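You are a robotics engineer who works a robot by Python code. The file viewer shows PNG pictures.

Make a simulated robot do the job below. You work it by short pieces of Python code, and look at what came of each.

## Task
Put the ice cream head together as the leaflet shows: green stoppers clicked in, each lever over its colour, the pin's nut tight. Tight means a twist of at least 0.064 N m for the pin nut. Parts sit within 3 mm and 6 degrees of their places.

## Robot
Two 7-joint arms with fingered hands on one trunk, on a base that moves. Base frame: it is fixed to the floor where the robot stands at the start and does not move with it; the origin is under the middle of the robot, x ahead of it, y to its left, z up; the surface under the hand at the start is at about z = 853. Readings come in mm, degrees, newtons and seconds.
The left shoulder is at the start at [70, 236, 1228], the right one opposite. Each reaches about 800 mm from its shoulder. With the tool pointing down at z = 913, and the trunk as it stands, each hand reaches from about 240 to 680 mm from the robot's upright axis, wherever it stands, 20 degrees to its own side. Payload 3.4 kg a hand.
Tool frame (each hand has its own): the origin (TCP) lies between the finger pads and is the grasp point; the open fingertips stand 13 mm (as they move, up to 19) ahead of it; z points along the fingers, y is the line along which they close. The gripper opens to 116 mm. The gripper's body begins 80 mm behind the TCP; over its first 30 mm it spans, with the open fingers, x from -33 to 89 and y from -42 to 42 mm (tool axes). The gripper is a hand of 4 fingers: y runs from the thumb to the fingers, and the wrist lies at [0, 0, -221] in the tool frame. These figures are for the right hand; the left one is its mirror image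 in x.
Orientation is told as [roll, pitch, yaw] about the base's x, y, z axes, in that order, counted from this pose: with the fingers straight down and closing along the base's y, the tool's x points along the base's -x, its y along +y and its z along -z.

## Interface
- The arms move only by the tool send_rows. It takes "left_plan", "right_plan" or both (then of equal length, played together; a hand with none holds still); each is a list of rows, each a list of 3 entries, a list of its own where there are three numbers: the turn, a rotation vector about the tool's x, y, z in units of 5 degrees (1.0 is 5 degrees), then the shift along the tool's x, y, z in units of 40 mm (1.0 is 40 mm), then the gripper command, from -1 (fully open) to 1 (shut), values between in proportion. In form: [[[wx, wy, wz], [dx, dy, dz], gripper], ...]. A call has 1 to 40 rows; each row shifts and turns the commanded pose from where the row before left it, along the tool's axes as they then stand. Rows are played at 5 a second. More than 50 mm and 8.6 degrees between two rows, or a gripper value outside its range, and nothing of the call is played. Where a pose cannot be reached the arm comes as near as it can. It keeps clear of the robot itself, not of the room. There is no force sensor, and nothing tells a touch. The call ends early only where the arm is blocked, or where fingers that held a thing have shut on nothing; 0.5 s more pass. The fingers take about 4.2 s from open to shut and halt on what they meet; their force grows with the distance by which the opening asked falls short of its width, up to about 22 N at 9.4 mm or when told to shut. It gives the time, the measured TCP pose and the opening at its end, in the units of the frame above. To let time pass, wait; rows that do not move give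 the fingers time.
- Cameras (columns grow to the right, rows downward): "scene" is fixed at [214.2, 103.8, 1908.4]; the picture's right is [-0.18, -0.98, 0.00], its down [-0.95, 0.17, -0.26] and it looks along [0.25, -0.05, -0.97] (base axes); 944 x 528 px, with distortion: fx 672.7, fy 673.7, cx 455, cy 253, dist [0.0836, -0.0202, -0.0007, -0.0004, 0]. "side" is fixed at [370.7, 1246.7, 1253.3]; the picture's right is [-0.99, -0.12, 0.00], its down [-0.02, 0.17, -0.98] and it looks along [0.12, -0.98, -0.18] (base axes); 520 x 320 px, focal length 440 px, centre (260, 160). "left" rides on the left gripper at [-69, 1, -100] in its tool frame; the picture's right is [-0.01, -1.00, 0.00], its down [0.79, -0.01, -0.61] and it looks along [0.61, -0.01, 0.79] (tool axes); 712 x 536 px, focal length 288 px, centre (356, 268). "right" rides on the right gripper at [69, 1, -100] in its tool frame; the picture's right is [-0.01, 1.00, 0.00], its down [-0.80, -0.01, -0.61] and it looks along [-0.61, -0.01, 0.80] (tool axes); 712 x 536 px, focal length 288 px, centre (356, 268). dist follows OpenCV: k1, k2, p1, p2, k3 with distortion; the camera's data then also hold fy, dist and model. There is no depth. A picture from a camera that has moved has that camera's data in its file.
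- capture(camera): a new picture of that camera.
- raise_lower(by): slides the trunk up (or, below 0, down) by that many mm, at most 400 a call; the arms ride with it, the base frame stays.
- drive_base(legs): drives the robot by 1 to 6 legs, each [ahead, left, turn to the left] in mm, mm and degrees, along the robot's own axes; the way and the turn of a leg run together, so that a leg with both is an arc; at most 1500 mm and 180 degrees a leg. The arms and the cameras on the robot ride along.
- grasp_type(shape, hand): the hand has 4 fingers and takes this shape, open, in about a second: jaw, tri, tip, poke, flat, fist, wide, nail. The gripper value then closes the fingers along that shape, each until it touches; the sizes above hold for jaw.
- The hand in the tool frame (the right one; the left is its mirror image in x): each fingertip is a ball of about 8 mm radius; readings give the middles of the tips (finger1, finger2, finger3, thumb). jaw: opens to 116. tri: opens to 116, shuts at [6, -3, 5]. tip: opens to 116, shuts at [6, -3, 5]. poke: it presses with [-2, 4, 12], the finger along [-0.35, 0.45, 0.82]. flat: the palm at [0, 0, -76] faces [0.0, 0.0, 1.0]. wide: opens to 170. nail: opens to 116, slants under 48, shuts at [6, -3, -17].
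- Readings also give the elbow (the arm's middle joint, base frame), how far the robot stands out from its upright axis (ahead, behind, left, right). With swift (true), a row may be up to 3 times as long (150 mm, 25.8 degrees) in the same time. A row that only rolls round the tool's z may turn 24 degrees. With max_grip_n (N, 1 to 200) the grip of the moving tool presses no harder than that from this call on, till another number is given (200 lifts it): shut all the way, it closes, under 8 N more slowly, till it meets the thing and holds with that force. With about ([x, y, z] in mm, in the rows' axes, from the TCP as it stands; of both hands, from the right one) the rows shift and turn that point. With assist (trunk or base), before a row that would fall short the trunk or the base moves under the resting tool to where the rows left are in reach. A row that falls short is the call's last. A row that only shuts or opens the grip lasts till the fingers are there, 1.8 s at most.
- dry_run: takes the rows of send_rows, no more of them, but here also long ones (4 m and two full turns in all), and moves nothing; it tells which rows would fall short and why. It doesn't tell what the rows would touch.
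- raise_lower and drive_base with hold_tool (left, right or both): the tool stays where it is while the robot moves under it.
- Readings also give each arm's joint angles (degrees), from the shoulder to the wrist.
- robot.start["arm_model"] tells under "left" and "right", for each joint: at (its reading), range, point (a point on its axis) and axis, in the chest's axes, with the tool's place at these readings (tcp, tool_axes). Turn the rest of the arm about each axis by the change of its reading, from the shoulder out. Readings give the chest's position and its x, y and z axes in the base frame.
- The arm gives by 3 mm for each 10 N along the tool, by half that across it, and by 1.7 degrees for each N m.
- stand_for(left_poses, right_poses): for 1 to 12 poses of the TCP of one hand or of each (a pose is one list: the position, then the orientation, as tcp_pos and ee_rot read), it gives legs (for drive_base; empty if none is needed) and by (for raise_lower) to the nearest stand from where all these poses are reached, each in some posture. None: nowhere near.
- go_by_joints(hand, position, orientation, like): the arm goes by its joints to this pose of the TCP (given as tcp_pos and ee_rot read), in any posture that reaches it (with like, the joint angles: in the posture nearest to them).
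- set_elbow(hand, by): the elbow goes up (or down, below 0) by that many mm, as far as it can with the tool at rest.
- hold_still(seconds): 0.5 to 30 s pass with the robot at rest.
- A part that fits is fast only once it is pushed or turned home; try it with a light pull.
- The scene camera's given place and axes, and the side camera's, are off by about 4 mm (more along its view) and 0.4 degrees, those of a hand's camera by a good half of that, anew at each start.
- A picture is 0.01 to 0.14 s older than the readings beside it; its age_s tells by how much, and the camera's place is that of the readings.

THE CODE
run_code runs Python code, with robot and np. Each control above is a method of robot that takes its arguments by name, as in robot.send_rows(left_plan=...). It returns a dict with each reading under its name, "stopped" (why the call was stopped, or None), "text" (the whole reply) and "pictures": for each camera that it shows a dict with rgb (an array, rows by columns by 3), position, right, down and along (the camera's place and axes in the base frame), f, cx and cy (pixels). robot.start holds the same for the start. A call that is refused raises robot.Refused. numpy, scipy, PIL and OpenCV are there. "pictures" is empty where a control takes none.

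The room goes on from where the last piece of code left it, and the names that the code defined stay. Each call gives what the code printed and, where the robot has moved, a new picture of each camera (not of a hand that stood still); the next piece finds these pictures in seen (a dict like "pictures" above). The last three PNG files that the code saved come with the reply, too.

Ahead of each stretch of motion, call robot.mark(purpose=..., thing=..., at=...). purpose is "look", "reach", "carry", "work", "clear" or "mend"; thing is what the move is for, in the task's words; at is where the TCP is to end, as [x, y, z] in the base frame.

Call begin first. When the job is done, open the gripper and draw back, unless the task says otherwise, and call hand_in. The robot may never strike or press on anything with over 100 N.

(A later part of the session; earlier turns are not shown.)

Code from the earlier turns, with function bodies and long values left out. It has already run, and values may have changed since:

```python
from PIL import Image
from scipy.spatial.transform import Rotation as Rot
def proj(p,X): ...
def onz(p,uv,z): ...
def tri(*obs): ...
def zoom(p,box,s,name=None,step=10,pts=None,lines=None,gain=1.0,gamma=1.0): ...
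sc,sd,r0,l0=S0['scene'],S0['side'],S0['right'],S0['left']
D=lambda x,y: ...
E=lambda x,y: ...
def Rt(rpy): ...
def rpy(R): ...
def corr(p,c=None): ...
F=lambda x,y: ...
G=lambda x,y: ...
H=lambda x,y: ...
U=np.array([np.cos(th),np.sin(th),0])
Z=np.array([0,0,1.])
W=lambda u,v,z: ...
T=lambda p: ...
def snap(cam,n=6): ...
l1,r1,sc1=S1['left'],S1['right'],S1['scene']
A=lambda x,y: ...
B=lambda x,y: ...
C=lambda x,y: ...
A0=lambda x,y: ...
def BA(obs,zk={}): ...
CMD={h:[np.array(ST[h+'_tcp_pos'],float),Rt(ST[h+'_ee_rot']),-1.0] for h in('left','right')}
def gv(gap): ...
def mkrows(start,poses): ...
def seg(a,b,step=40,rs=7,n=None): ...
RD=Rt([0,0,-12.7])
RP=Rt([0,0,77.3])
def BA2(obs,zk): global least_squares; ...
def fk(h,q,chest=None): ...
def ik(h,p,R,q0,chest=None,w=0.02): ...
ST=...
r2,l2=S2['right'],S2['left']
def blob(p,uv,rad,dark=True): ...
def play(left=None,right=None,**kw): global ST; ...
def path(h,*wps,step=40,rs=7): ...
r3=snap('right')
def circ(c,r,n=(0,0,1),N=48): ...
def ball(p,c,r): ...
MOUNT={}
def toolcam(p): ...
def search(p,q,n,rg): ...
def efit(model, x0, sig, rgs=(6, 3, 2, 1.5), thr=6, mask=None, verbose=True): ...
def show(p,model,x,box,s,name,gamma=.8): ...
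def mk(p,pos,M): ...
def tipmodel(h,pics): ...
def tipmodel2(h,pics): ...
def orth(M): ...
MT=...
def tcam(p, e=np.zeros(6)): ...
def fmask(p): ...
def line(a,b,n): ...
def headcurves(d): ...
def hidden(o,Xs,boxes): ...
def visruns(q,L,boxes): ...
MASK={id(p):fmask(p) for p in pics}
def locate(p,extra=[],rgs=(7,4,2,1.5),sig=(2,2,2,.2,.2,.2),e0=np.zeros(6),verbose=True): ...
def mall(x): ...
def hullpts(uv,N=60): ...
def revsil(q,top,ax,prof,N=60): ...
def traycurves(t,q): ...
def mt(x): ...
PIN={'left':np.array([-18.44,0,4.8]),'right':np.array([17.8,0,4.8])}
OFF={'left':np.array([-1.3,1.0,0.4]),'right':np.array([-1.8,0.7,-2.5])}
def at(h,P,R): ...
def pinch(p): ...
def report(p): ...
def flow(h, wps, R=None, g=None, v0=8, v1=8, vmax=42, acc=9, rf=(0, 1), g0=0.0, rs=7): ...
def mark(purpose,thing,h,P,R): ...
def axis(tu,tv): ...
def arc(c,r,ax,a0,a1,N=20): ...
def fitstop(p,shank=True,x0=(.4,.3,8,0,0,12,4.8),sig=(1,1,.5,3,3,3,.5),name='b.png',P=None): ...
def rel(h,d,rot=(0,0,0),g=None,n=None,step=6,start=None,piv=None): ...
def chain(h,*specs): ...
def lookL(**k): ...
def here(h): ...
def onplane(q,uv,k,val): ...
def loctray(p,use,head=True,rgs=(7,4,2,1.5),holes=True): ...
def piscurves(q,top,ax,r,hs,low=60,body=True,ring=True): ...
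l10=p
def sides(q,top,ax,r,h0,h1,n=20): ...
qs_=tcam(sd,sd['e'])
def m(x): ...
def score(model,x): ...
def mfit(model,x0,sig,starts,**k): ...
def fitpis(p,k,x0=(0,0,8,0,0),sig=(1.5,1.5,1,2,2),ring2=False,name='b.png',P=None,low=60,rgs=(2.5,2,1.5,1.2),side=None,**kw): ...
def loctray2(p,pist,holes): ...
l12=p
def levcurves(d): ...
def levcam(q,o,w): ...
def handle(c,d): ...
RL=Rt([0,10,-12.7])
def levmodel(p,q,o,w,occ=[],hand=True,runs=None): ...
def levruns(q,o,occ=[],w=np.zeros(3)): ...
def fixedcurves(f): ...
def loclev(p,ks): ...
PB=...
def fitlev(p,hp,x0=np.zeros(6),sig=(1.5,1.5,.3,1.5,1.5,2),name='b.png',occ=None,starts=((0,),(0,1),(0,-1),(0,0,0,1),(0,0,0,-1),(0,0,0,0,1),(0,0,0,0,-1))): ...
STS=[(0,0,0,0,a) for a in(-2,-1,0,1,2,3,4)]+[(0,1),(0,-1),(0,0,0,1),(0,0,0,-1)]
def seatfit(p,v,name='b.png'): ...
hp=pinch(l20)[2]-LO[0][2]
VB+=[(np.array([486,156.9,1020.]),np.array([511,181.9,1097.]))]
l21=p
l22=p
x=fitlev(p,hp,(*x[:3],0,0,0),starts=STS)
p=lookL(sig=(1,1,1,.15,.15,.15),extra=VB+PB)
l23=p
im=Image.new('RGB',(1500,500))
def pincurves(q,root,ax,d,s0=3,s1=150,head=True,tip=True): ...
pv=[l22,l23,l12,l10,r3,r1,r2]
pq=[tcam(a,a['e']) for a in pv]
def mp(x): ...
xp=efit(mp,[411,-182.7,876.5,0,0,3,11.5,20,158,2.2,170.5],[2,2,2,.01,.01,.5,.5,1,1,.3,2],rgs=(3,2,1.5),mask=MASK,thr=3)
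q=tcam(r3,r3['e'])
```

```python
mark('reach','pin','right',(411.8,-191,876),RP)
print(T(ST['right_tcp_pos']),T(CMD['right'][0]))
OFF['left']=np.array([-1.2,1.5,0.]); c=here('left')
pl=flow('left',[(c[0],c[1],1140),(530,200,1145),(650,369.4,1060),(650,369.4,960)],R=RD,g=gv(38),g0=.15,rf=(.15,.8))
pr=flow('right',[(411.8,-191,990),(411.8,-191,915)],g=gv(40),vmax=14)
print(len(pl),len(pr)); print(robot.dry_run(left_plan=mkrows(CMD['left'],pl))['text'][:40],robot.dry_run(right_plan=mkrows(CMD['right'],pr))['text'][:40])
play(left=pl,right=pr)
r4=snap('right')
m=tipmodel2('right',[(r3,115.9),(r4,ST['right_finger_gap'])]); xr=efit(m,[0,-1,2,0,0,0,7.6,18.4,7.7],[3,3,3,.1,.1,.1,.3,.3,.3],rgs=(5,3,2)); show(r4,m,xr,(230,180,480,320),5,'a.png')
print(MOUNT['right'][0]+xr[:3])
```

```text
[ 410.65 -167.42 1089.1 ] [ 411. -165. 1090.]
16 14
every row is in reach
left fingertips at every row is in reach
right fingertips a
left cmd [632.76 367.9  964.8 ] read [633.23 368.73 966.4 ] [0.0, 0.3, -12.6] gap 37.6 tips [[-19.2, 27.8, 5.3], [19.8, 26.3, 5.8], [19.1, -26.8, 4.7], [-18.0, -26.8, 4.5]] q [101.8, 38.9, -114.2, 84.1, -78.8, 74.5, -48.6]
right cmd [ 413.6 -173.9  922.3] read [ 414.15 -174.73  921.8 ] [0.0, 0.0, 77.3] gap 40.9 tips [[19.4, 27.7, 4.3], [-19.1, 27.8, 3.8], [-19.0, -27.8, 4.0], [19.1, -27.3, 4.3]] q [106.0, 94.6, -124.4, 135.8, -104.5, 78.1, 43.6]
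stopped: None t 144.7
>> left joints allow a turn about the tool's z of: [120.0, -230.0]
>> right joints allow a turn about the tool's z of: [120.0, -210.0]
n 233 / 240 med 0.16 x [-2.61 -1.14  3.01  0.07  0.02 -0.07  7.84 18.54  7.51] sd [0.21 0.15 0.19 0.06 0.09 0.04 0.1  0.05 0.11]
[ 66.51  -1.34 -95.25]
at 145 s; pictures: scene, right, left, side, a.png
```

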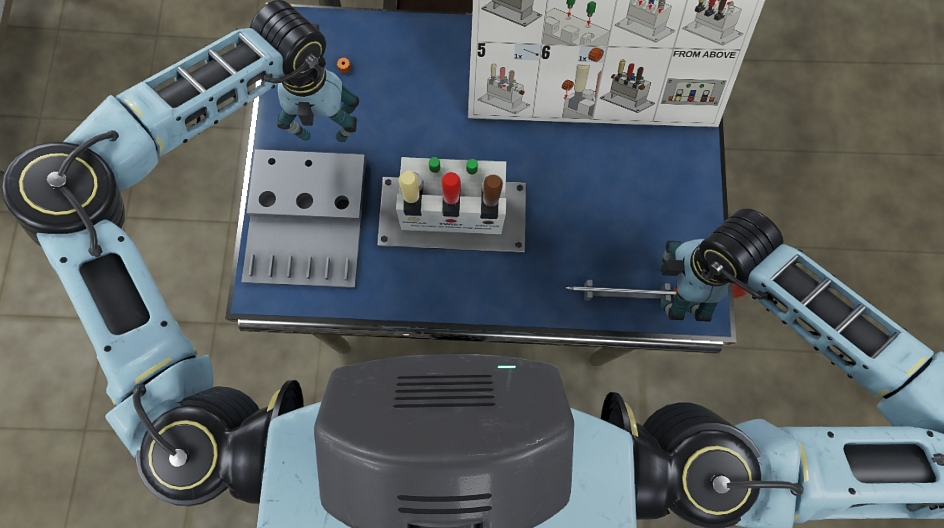

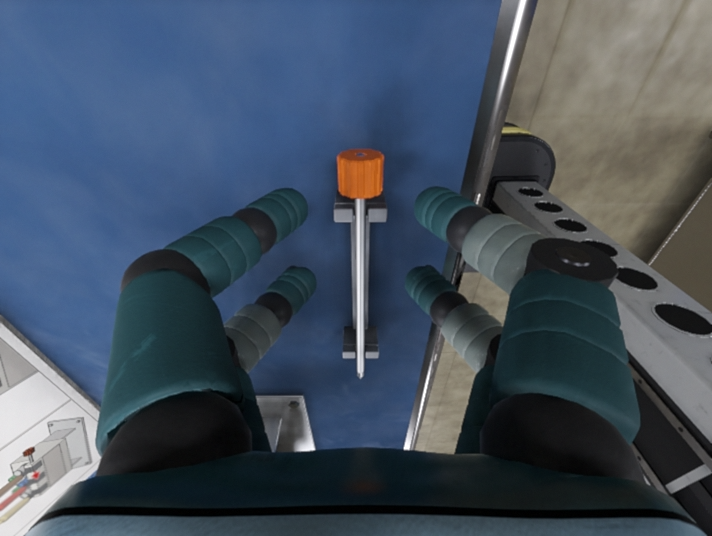

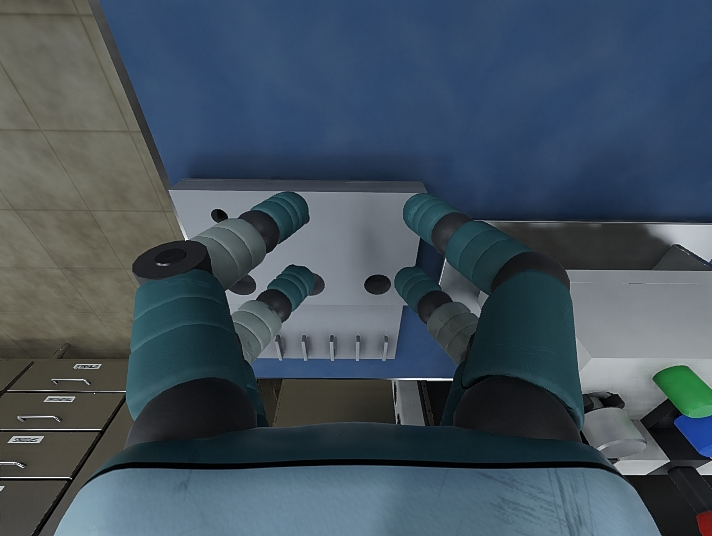

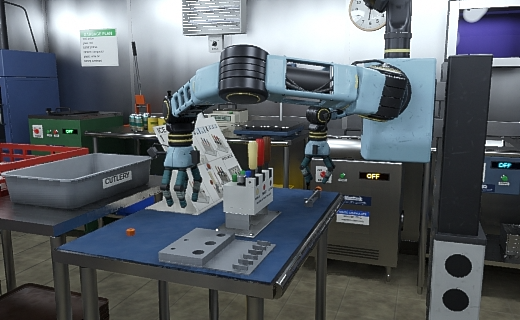

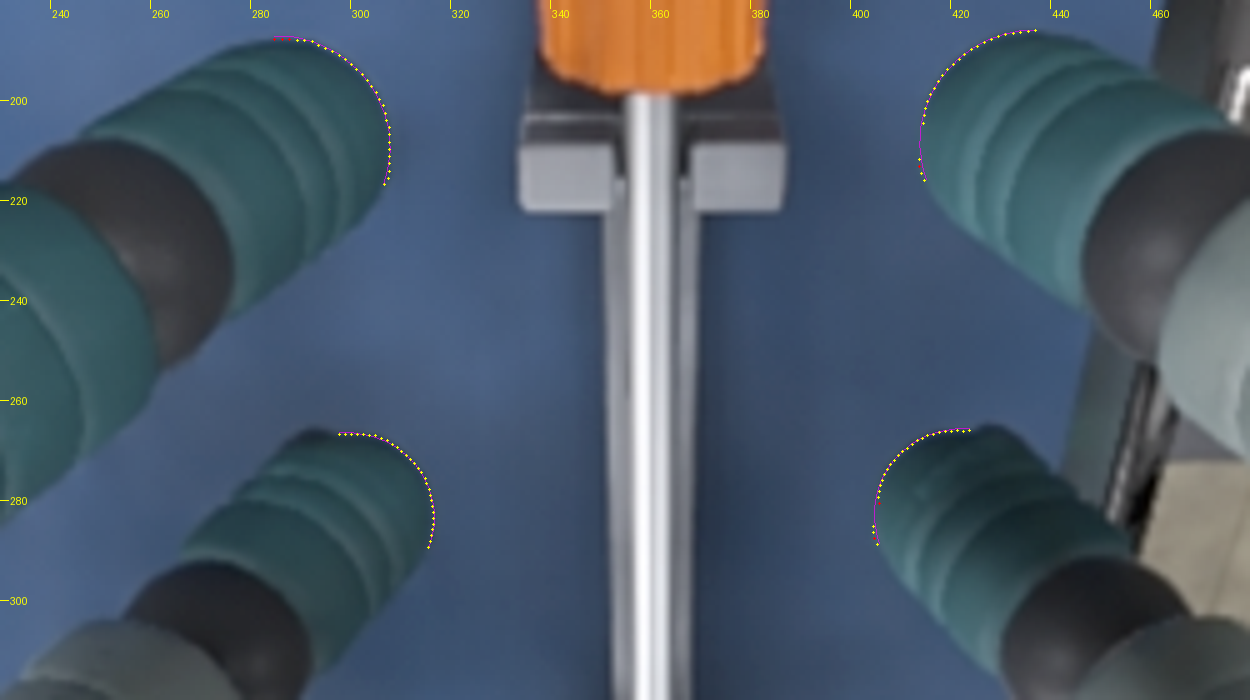

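```python
MT['right']=(MOUNT['right'][0]+xr[:3],orth(MOUNT['right'][1])@Rot.from_rotvec(np.radians(xr[3:6])).as_matrix().T); PIN['right']=np.array([18.54,0,4.8])
for a in(r1,r2,r3): locate(a,e0=a['e'])
def cradle(q,c):
    u,v1,v2,z,hw,g,t=c; out=[]
    for v in(v1,v2):
        for s in(-1,1):
            out+=[line([u+s*g,v+k*t,z],[u+s*hw,v+k*t,z],7) for k in(-1,1)]+[line([u+s*w,v-t,z],[u+s*w,v+t,z],5) for w in(g,hw)]
    return [proj(q,l) for l in out]
pv=[l22,l23,l12,l10,r3,r2]; pq=[tcam(a,a['e']) for a in pv]; MASK[id(r4)]=fmask(r4)
def pinall(a,q,x): return [(a,c) for c in pincurves(q,x[:3],np.array([0,1.,0]),x[3:9],s0=22)[2:]+cradle(q,x[9:16])]
def mp(x): return [c for a,q in zip(pv,pq) for c in pinall(a,q,x)]+pinall(r4,tcam(r4,x[16:22]),x)
xp=efit(mp,[411.8,-182.2,876,3,11.1,17.6,158,1.9,169,411.6,-170.4,-50.6,880,14,3.7,4,-.5,1,-1,-.1,.2,0],[1,1,1,.1,.3,.5,1,.3,1,1,1,1,1,.5,.5,.3,1.5,1.5,1.5,.15,.15,.15],rgs=(4,3,2,1.5),mask=MASK,thr=3)
r4['e']=xp[16:22]; report(r4); show(r4,mp,xp,(300,135,420,390),4,'a.png'); show(l22,mp,xp,(465,110,675,170),6,'b.png')
```

```text
n 409 / 410 med 0.24 x [ 1.19  2.41 -0.93 -0.09  0.49 -0.04] sd [0.39 0.49 0.34 0.11 0.09 0.07]
n 409 / 410 med 0.21 x [ 0.21  0.4  -1.87 -0.01  0.36  0.05] sd [0.38 0.49 0.34 0.11 0.09 0.07]
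n 350 / 403 med 0.26 x [-1.26  1.23  0.96 -0.06  0.15 -0.12] sd [0.64 0.57 0.62 0.07 0.1  0.09]
n 1115 / 1134 med 0.23 x [ 411.46 -182.58  875.22    3.     11.1    17.54  158.      1.98  168.48  411.53 -170.29  -50.35  878.84   13.87    2.      3.9    -2.28    0.99   -0.99
   -0.01    0.18   -0.09] sd [0.06 0.1  0.1  0.1  0.05 0.12 1.   0.17 0.15 0.06 0.07 0.07 0.07 0.06 0.07 0.04 0.13 0.14 0.35 0.1  0.14 0.05]
pinch [ 411.82 -192.28  916.01] rpy [ 0.18  0.01 89.91] true-cmd pinch [-1.78  0.16 -1.49]
at 145 s; pictures: a.png, b.png
```

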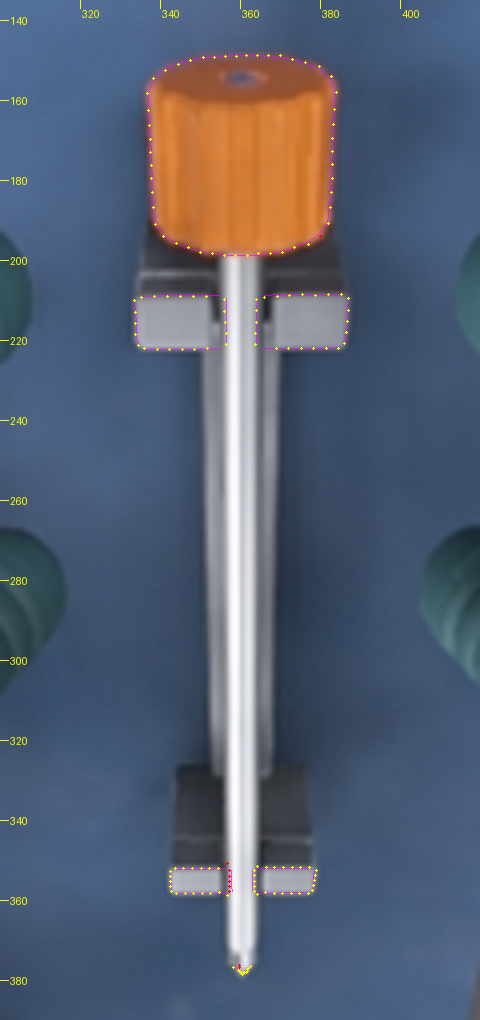

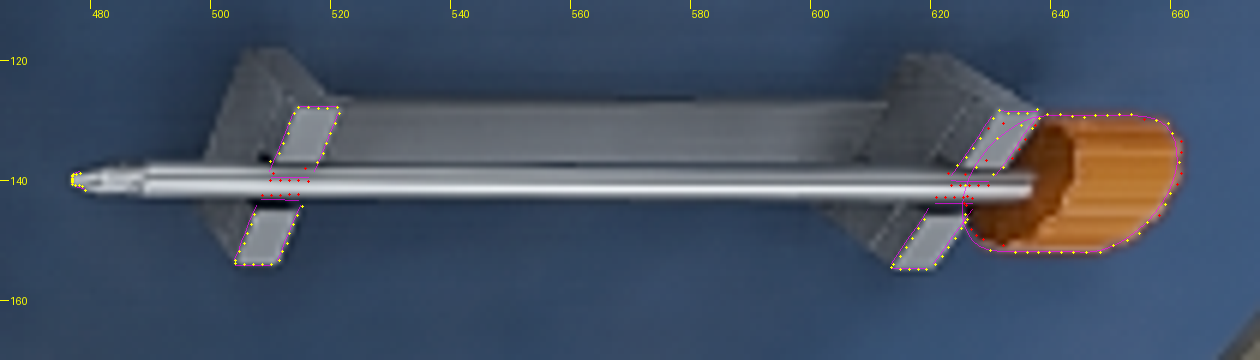

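```python
xp[14]=3.9; PD=xp[3:9].copy()
def locpin(p,withpin=True):
    MASK[id(p)]=fmask(p)
    m=lambda e:pinall(p,tcam(p,e),xp)[(0 if withpin else 2):]
    p['e']=mfit(m,[-1.5,1,-.5,0,.2,-.1],(1,1,1,.12,.12,.12),[(0,),(0,1.2),(0,-1.2),(1,),(-1,)],rgs=(4,3,2,1.5),mask=MASK,thr=3); p['m']=m; report(p)
play(right=chain('right',dict(d=(-.35,1.2,-30),n=3,g=gv(34)),dict(d=(0,0,-11.3),n=2)))
p=snap('right'); locpin(p); show(p,p['m'],p['e'],(270,160,450,440),4,'a.png'); r5=p
```

```text
right cmd [ 413.25 -172.7   881.  ] read [ 413.89 -172.22  879.4 ] [0.0, 0.0, 77.3] gap 34.0 tips [[19.8, 24.8, 3.9], [-19.6, 24.3, 5.0], [-19.0, -24.6, 5.0], [19.0, -25.9, 5.2]] q [100.4, 90.2, -128.1, 132.4, -109.5, 70.0, 46.2]
stopped: None t 146.2
>> right joints allow a turn about the tool's z of: [120.0, -210.0]
score 9.01 x [-2.22  0.96  0.03 -0.05  0.2  -0.06] sd [0.04 0.11 0.17 0.06 0.11 0.04]
pinch [ 411.63 -189.8   874.65] rpy [ 0.2   0.05 89.94] true-cmd pinch [-1.62  1.44 -1.55]
at 146 s; pictures: scene, right, side, a.png
```

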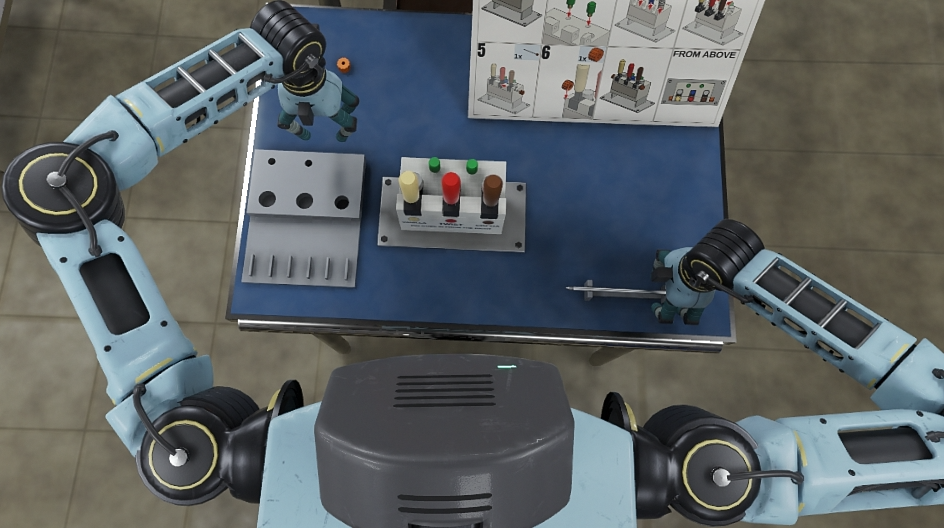

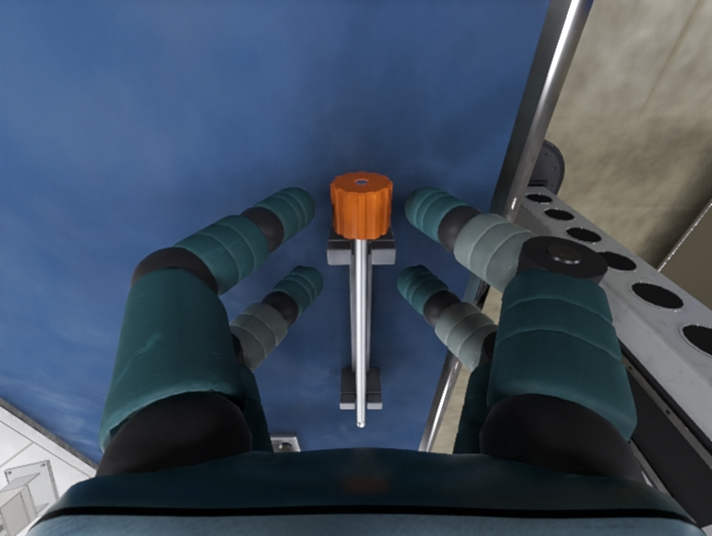

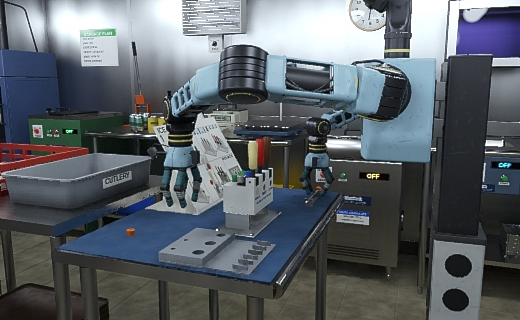

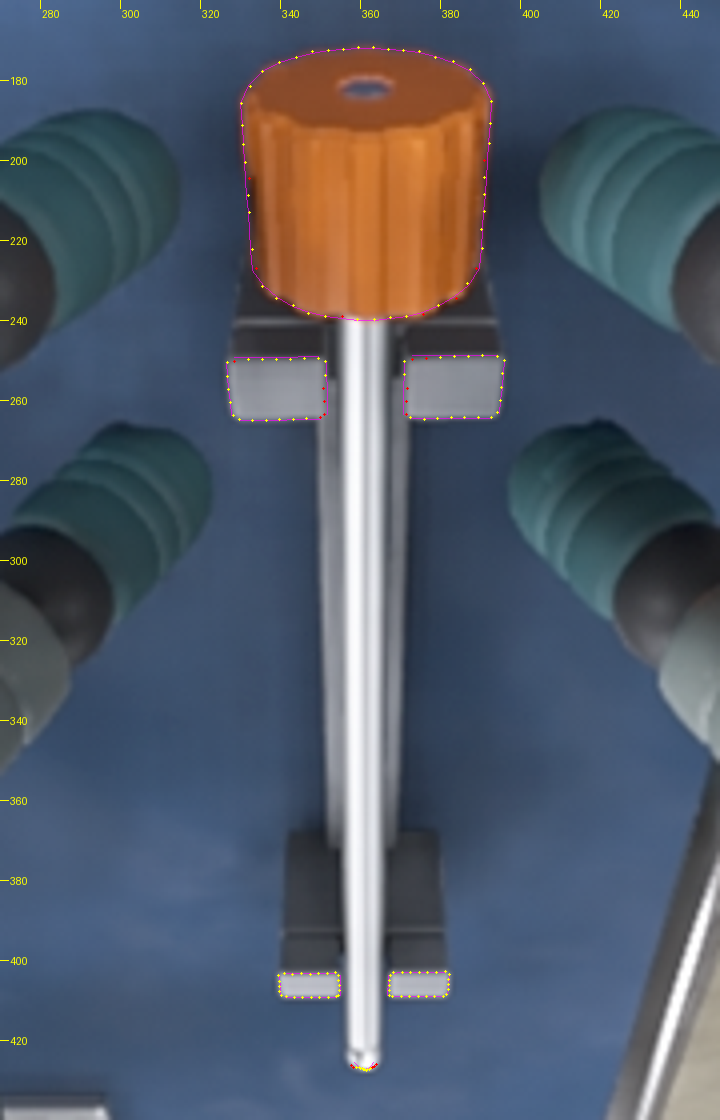

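```python
play(right=chain('right',dict(d=(0,0,0),g=1.0,n=2)))
p=snap('right'); zoom(p,(270,160,450,440),4,'a.png',gamma=.8); r6=p
zoom(snap('side'),(285,160,345,220),14,'b.png',gamma=.7)
```

```text
right cmd [ 413.25 -172.7   881.  ] read [ 413.69 -172.27  879.4 ] [-0.1, 0.1, 77.3] gap 12.5 tips [[18.9, 16.0, 3.7], [-18.9, 6.7, 3.9], [-19.2, -2.3, 1.4], [18.9, -14.3, 3.6]] q [100.5, 90.2, -128.1, 132.4, -109.6, 70.0, 46.2]
stopped: None t 148.4
>> right joints allow a turn about the tool's z of: [120.0, -210.0]
at 148 s; pictures: scene, right, side, a.png, b.png
```

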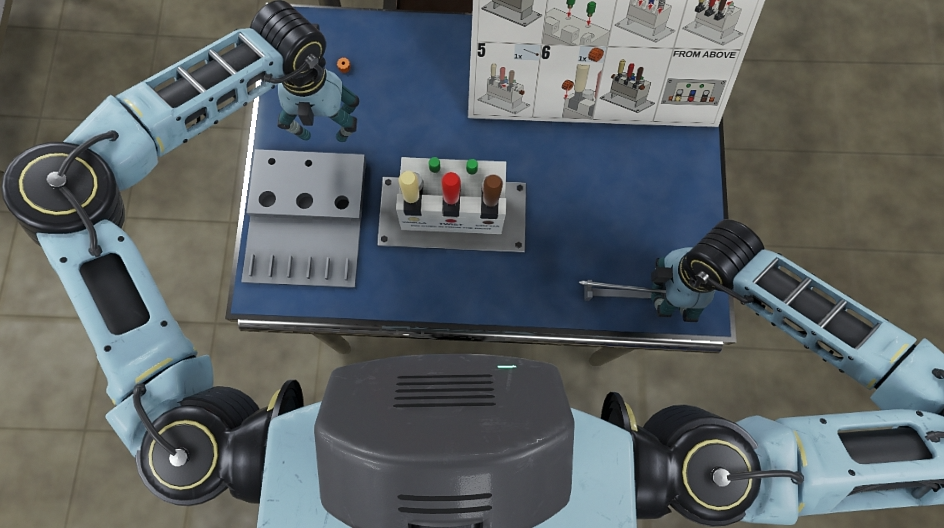

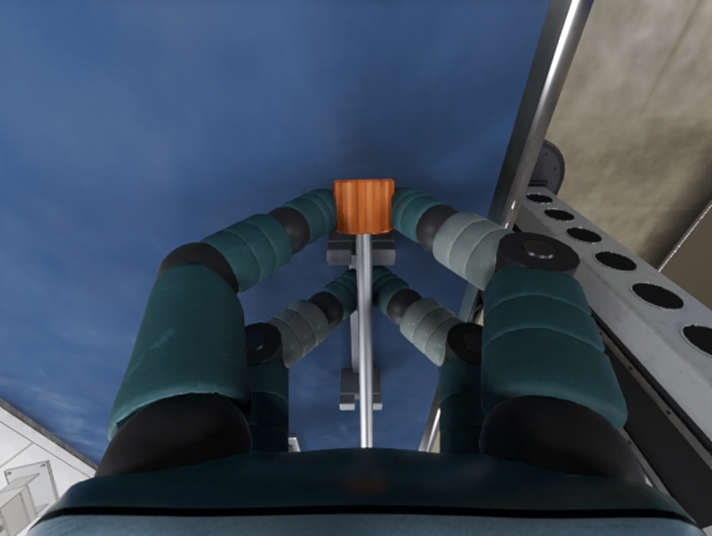

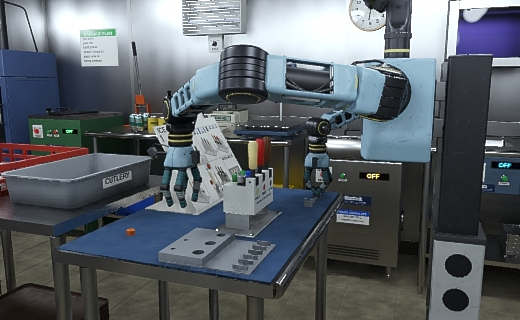

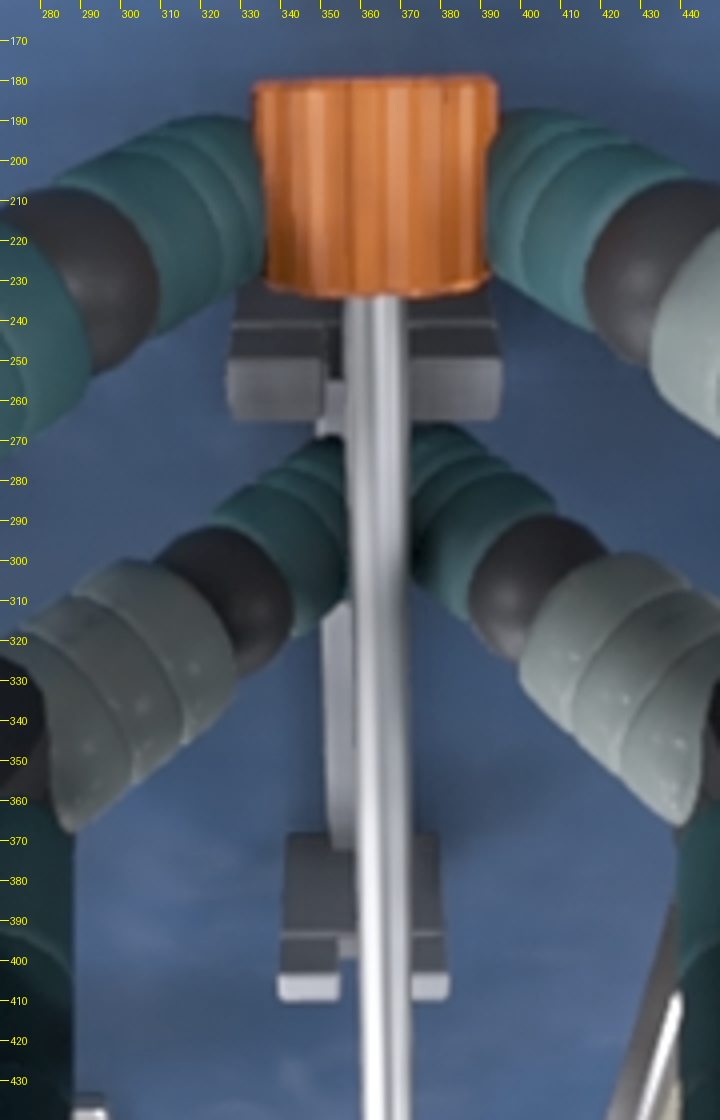

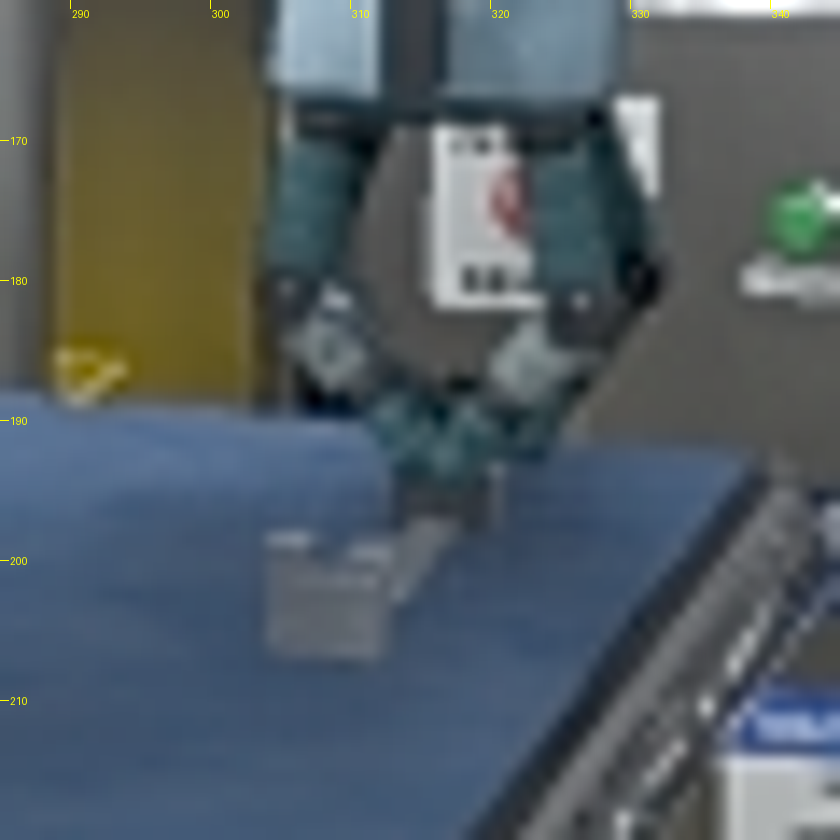

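```python
s_=snap('side',12); c_=snap('scene',12)
locpin(r6,False)
zoom(s_,(290,170,335,210),20,'a.png',step=5); zoom(c_,(560,265,680,310),10,'b.png')
d=np.abs(s_['rgb'].astype(int)-sd['rgb']).clip(0,255).astype(np.uint8); zoom({'rgb':d},(290,170,335,210),20,'c.png',step=5,gain=2)
qc=tcam(sc,sc['e'])
for a in(0,12,15,18,21):
    t=np.array([411-2.5*(a>0),-190+176*np.cos(np.radians(a)),875.2+176*np.sin(np.radians(a))]); print(a,proj(qs_,t),proj(qc,t))
```

```text
score 7.62 x [-2.23  0.8  -0.02 -0.05  0.19 -0.06] sd [0.08 0.23 0.32 0.1  0.12 0.06]
pinch [ 411.43 -190.02  874.63] rpy [ 0.09  0.15 89.94] true-cmd pinch [-1.82  1.22 -1.57]
0 [306.   202.67] [566.19 288.33]
12 [307.3 191.2] [572.57 285.02]
15 [307.52 188.28] [575.01 283.81]
18 [307.78 185.37] [577.8  282.61]
21 [308.07 182.48] [580.94 281.43]
at 148 s; pictures: a.png, b.png, c.png
```

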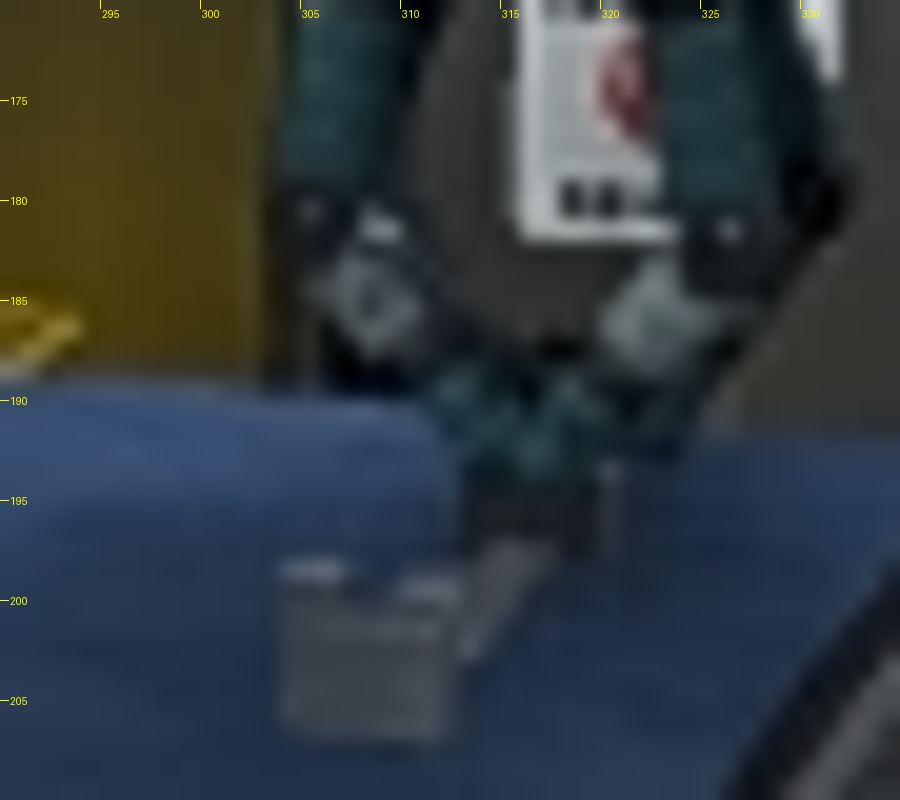

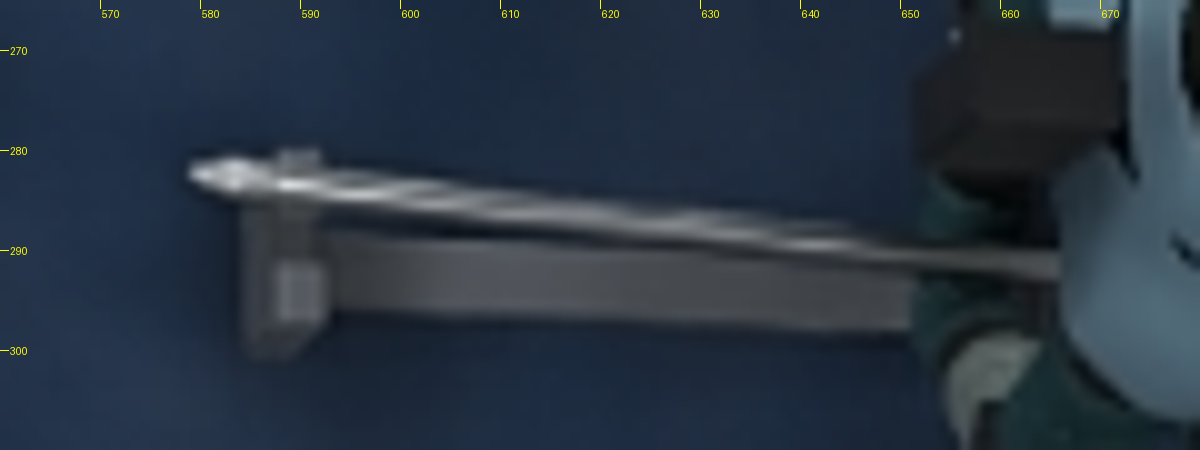

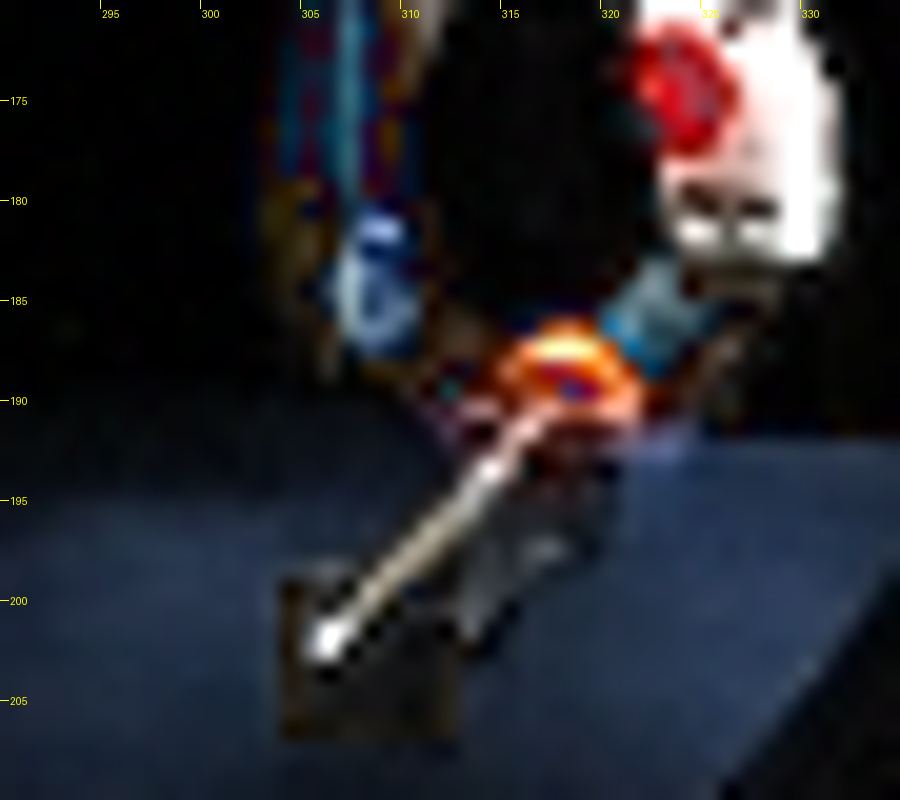

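```python
def pinpose(p,x):
    a,b=np.radians(x[3]),np.radians(x[4]); ax=np.array([np.sin(b)*np.cos(a),np.cos(b)*np.cos(a),np.sin(a)])
    return pinch(p)+x[:3]+ax*7.3,ax
def fitpin(p,x0,sig=(1.5,1,1,2,2,.2),name='b.png',s1=125,st=((0,),(0,0,0,1),(0,0,0,-1),(-1,),(1,),(0,0,0,0,.7),(0,0,0,0,-.7))):
    q=tcam(p,p['e'])
    def m(x):
        root,ax=pinpose(p,x); d=PD.copy(); d[0]=x[5]
        return [(p,c) for c in pincurves(q,root,ax,d,s0=3,s1=s1,tip=False)]
    x=mfit(m,x0,sig,st,rgs=(2.5,2,1.2,1),thr=3); root,ax=pinpose(p,x); print('root',root,'tip',root+ax*PD[5]); show(p,m,x,(300,165,430,455),4,name); return x
fitpin(r5,(0,0,.6,0,0,3),s1=150,name='a.png')
xq=fitpin(r6,(-1,0,1,21,-.8,3))
im=Image.new('RGB',(1200,800))
im.paste(zoom(qc|{'rgb':sc1['rgb']},(560,280,608,296),25,step=2,pts=[xp[:3]+[0,PD[5],0],xp[:3]+[0,140,0]]),(0,0))
root,ax=pinpose(r6,xq)
im.paste(zoom(qc|{'rgb':c_['rgb']},(572,275,620,291),25,step=2,pts=[root+ax*PD[5],root+ax*140]),(0,400)); im.save('c.png')
print(proj(qs_,root+ax*PD[5]),proj(qs_,xp[:3]+[0,PD[5],0]))
```

```text
score 9.85 x [-0.19 -0.01  0.31 -0.01  0.11  2.3 ] sd [0.05 0.19 0.39 0.81 0.05 0.06]
root [ 411.45 -182.51  874.96] tip [411.77 -14.04 874.92]
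score 7.8 x [-0.31  0.05  0.74 17.81 -1.15  2.73] sd [0.07 0.29 0.59 0.52 0.06 0.05]
root [ 410.98 -183.01  877.6 ] tip [407.76 -22.64 929.12]
[308.01 185.54] [305.87 202.64]
at 148 s; pictures: a.png, b.png, c.png
```

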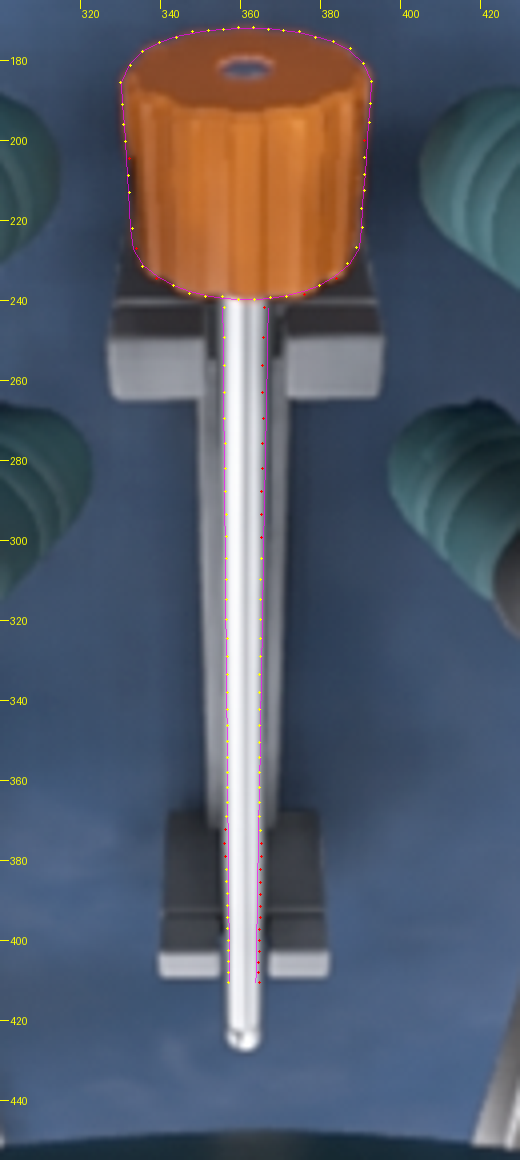

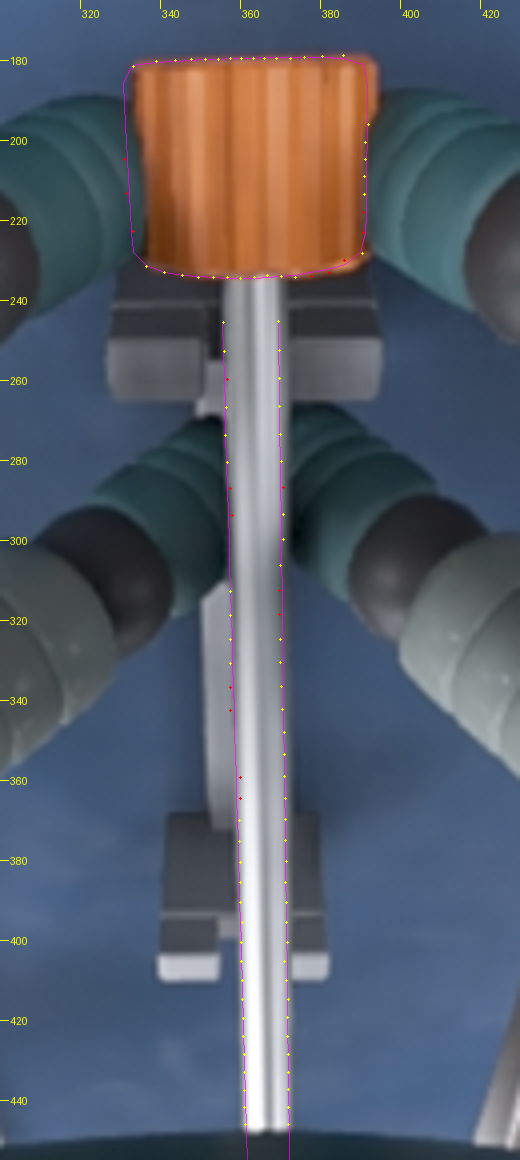

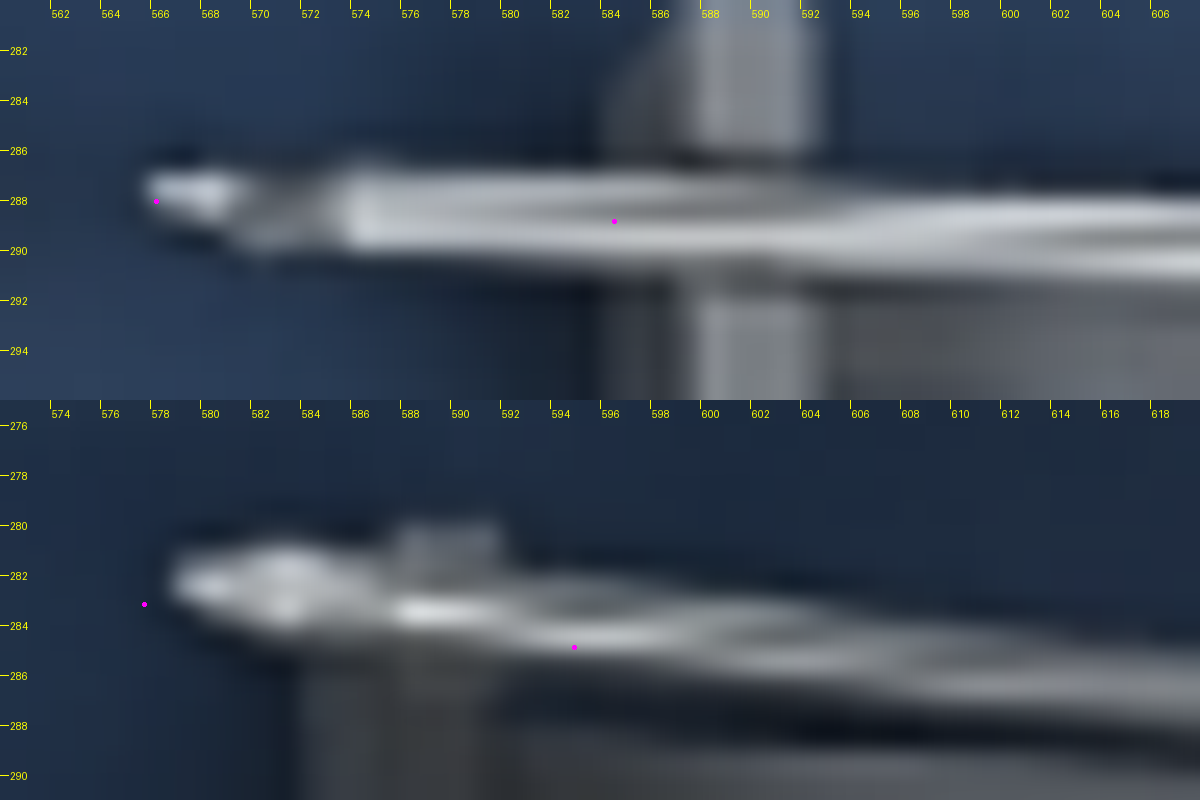

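```python
OFF['right']=np.array([-1.7,1.0,-1.5])
RV=Rot.from_rotvec(Z*np.radians(-1.1)).as_matrix()@Rot.from_rotvec(U*np.radians(-19.7)).as_matrix()@RP
mark('carry','pin','right',(498.6,-88,990),RV)
c=here('right')
pr=flow('right',[(c[0],c[1],935),(402,-110,990)],R=RV,rf=(.15,1),v0=6,vmax=25)
print(robot.dry_run(right_plan=mkrows(CMD['right'],pr))['text'][:200])
play(right=pr)
p=snap('right'); locate(p,e0=np.array([-1.8,1,0,0,.2,0]),sig=(1,1,1,.15,.15,.15)); report(p); xq2=fitpin(p,(-1,0,1,0,0,2.8)); r7=p
```

```text
every row is in reach
right fingertips at the last pose, as now bent (base frame): [[354.0, -194.0, 991.0], [371.0, -161.0, 979.0], [380.0, -163.0, 981.0], [383.0, -201.0, 992.0]]
right cmd [404.07 -91.93 989.77] read [403.   -92.05 989.2 ] [0.0, 19.8, 76.3] gap 12.2 tips [[18.9, 16.0, 3.7], [-18.9, 6.7, 3.9], [-19.2, -2.3, 1.4], [18.9, -14.3, 3.6]] q [105.9, 60.0, -112.9, 142.1, -95.2, 97.9, 82.3]
stopped: None t 150.9
>> right joints allow a turn about the tool's z of: [90.0, -250.0]
numpy/_core/fromnumeric.py:3860: RuntimeWarning: Mean of empty slice.
  return _methods._mean(a, axis=axis, dtype=dtype,
numpy/_core/_methods.py:144: RuntimeWarning: invalid value encountered in scalar divide
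  ret = ret.dtype.type(ret / rcount)
n 0 / 71 med nan x [-1.8  1.   0.   0.   0.2  0. ] sd [1.   1.   1.   0.15 0.15 0.15]
pinch [ 400.87 -110.12  990.97] rpy [ 0.21 19.8  89.07] true-cmd pinch [-2.83  0.88 -0.53]
score 7.22 x [-1.29 -0.73  0.06 -2.25  0.73  2.52] sd [0.08 0.08 0.64 0.51 0.07 0.06]
root [ 399.68 -103.56  990.74] tip [401.82  64.78 984.13]
at 151 s; pictures: scene, right, side, b.png
```

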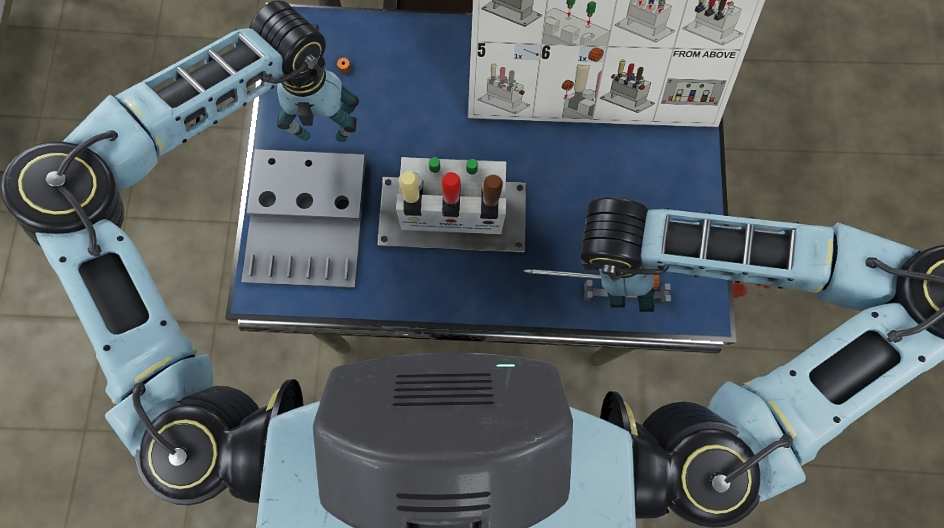

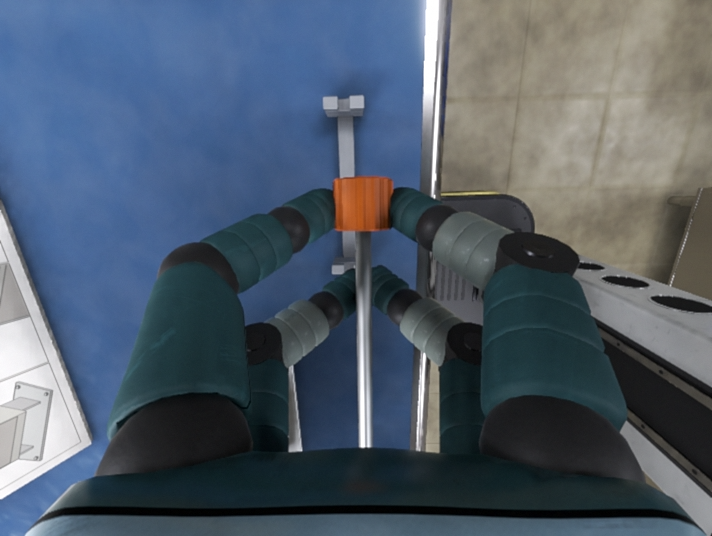

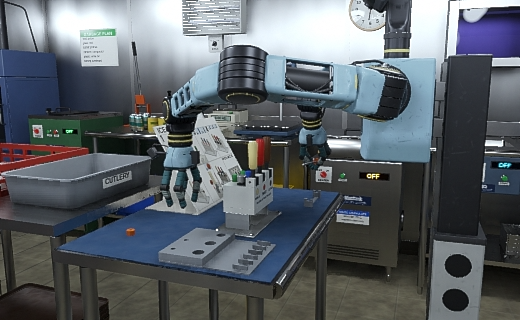

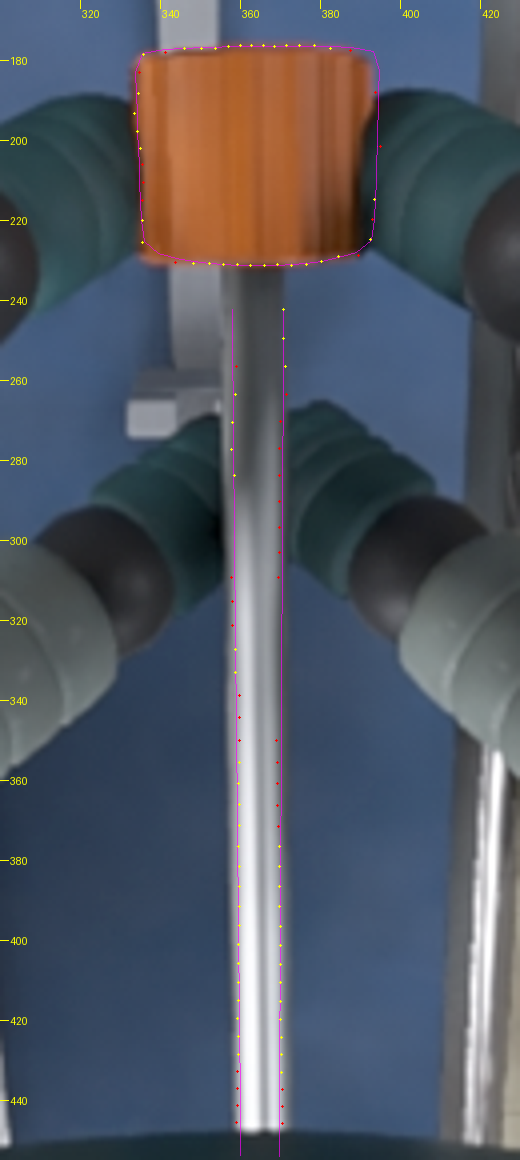

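```python
s_=snap('side',12); c_=snap('scene',12); s7,c7=s_,c_
locpin(r7,False)
root,ax=pinpose(r7,xq2); t=root+ax*PD[5]; cand=[[t[0],t[1],z] for z in(980,985,990,995,1000)]
print(t,proj(qs_,cand),proj(qc,cand))
zoom(qs_|{'rgb':s_['rgb']},(285,145,335,185),22,'a.png',step=5,gamma=.6,pts=[cand[0],cand[-1]]); zoom(qc|{'rgb':c_['rgb']},(518,262,566,282),25,'b.png',step=2,pts=cand)
```

```text
score 7.38 x [-0.19  0.94 -0.68 -0.01  0.19 -0.03] sd [0.25 0.26 0.35 0.12 0.12 0.07]
pinch [ 402.47 -110.18  990.28] rpy [ 0.2  19.81 89.04] true-cmd pinch [-1.23  0.82 -1.22]
[403.42  64.72 983.45] [[302.64 175.35]
 [302.67 173.69]
 [302.7  172.03]
 [302.73 170.36]
 [302.77 168.69]] [[522.01 275.65]
 [522.34 274.84]
 [522.68 274.03]
 [523.02 273.21]
 [523.37 272.38]]
at 151 s; pictures: a.png, b.png
```

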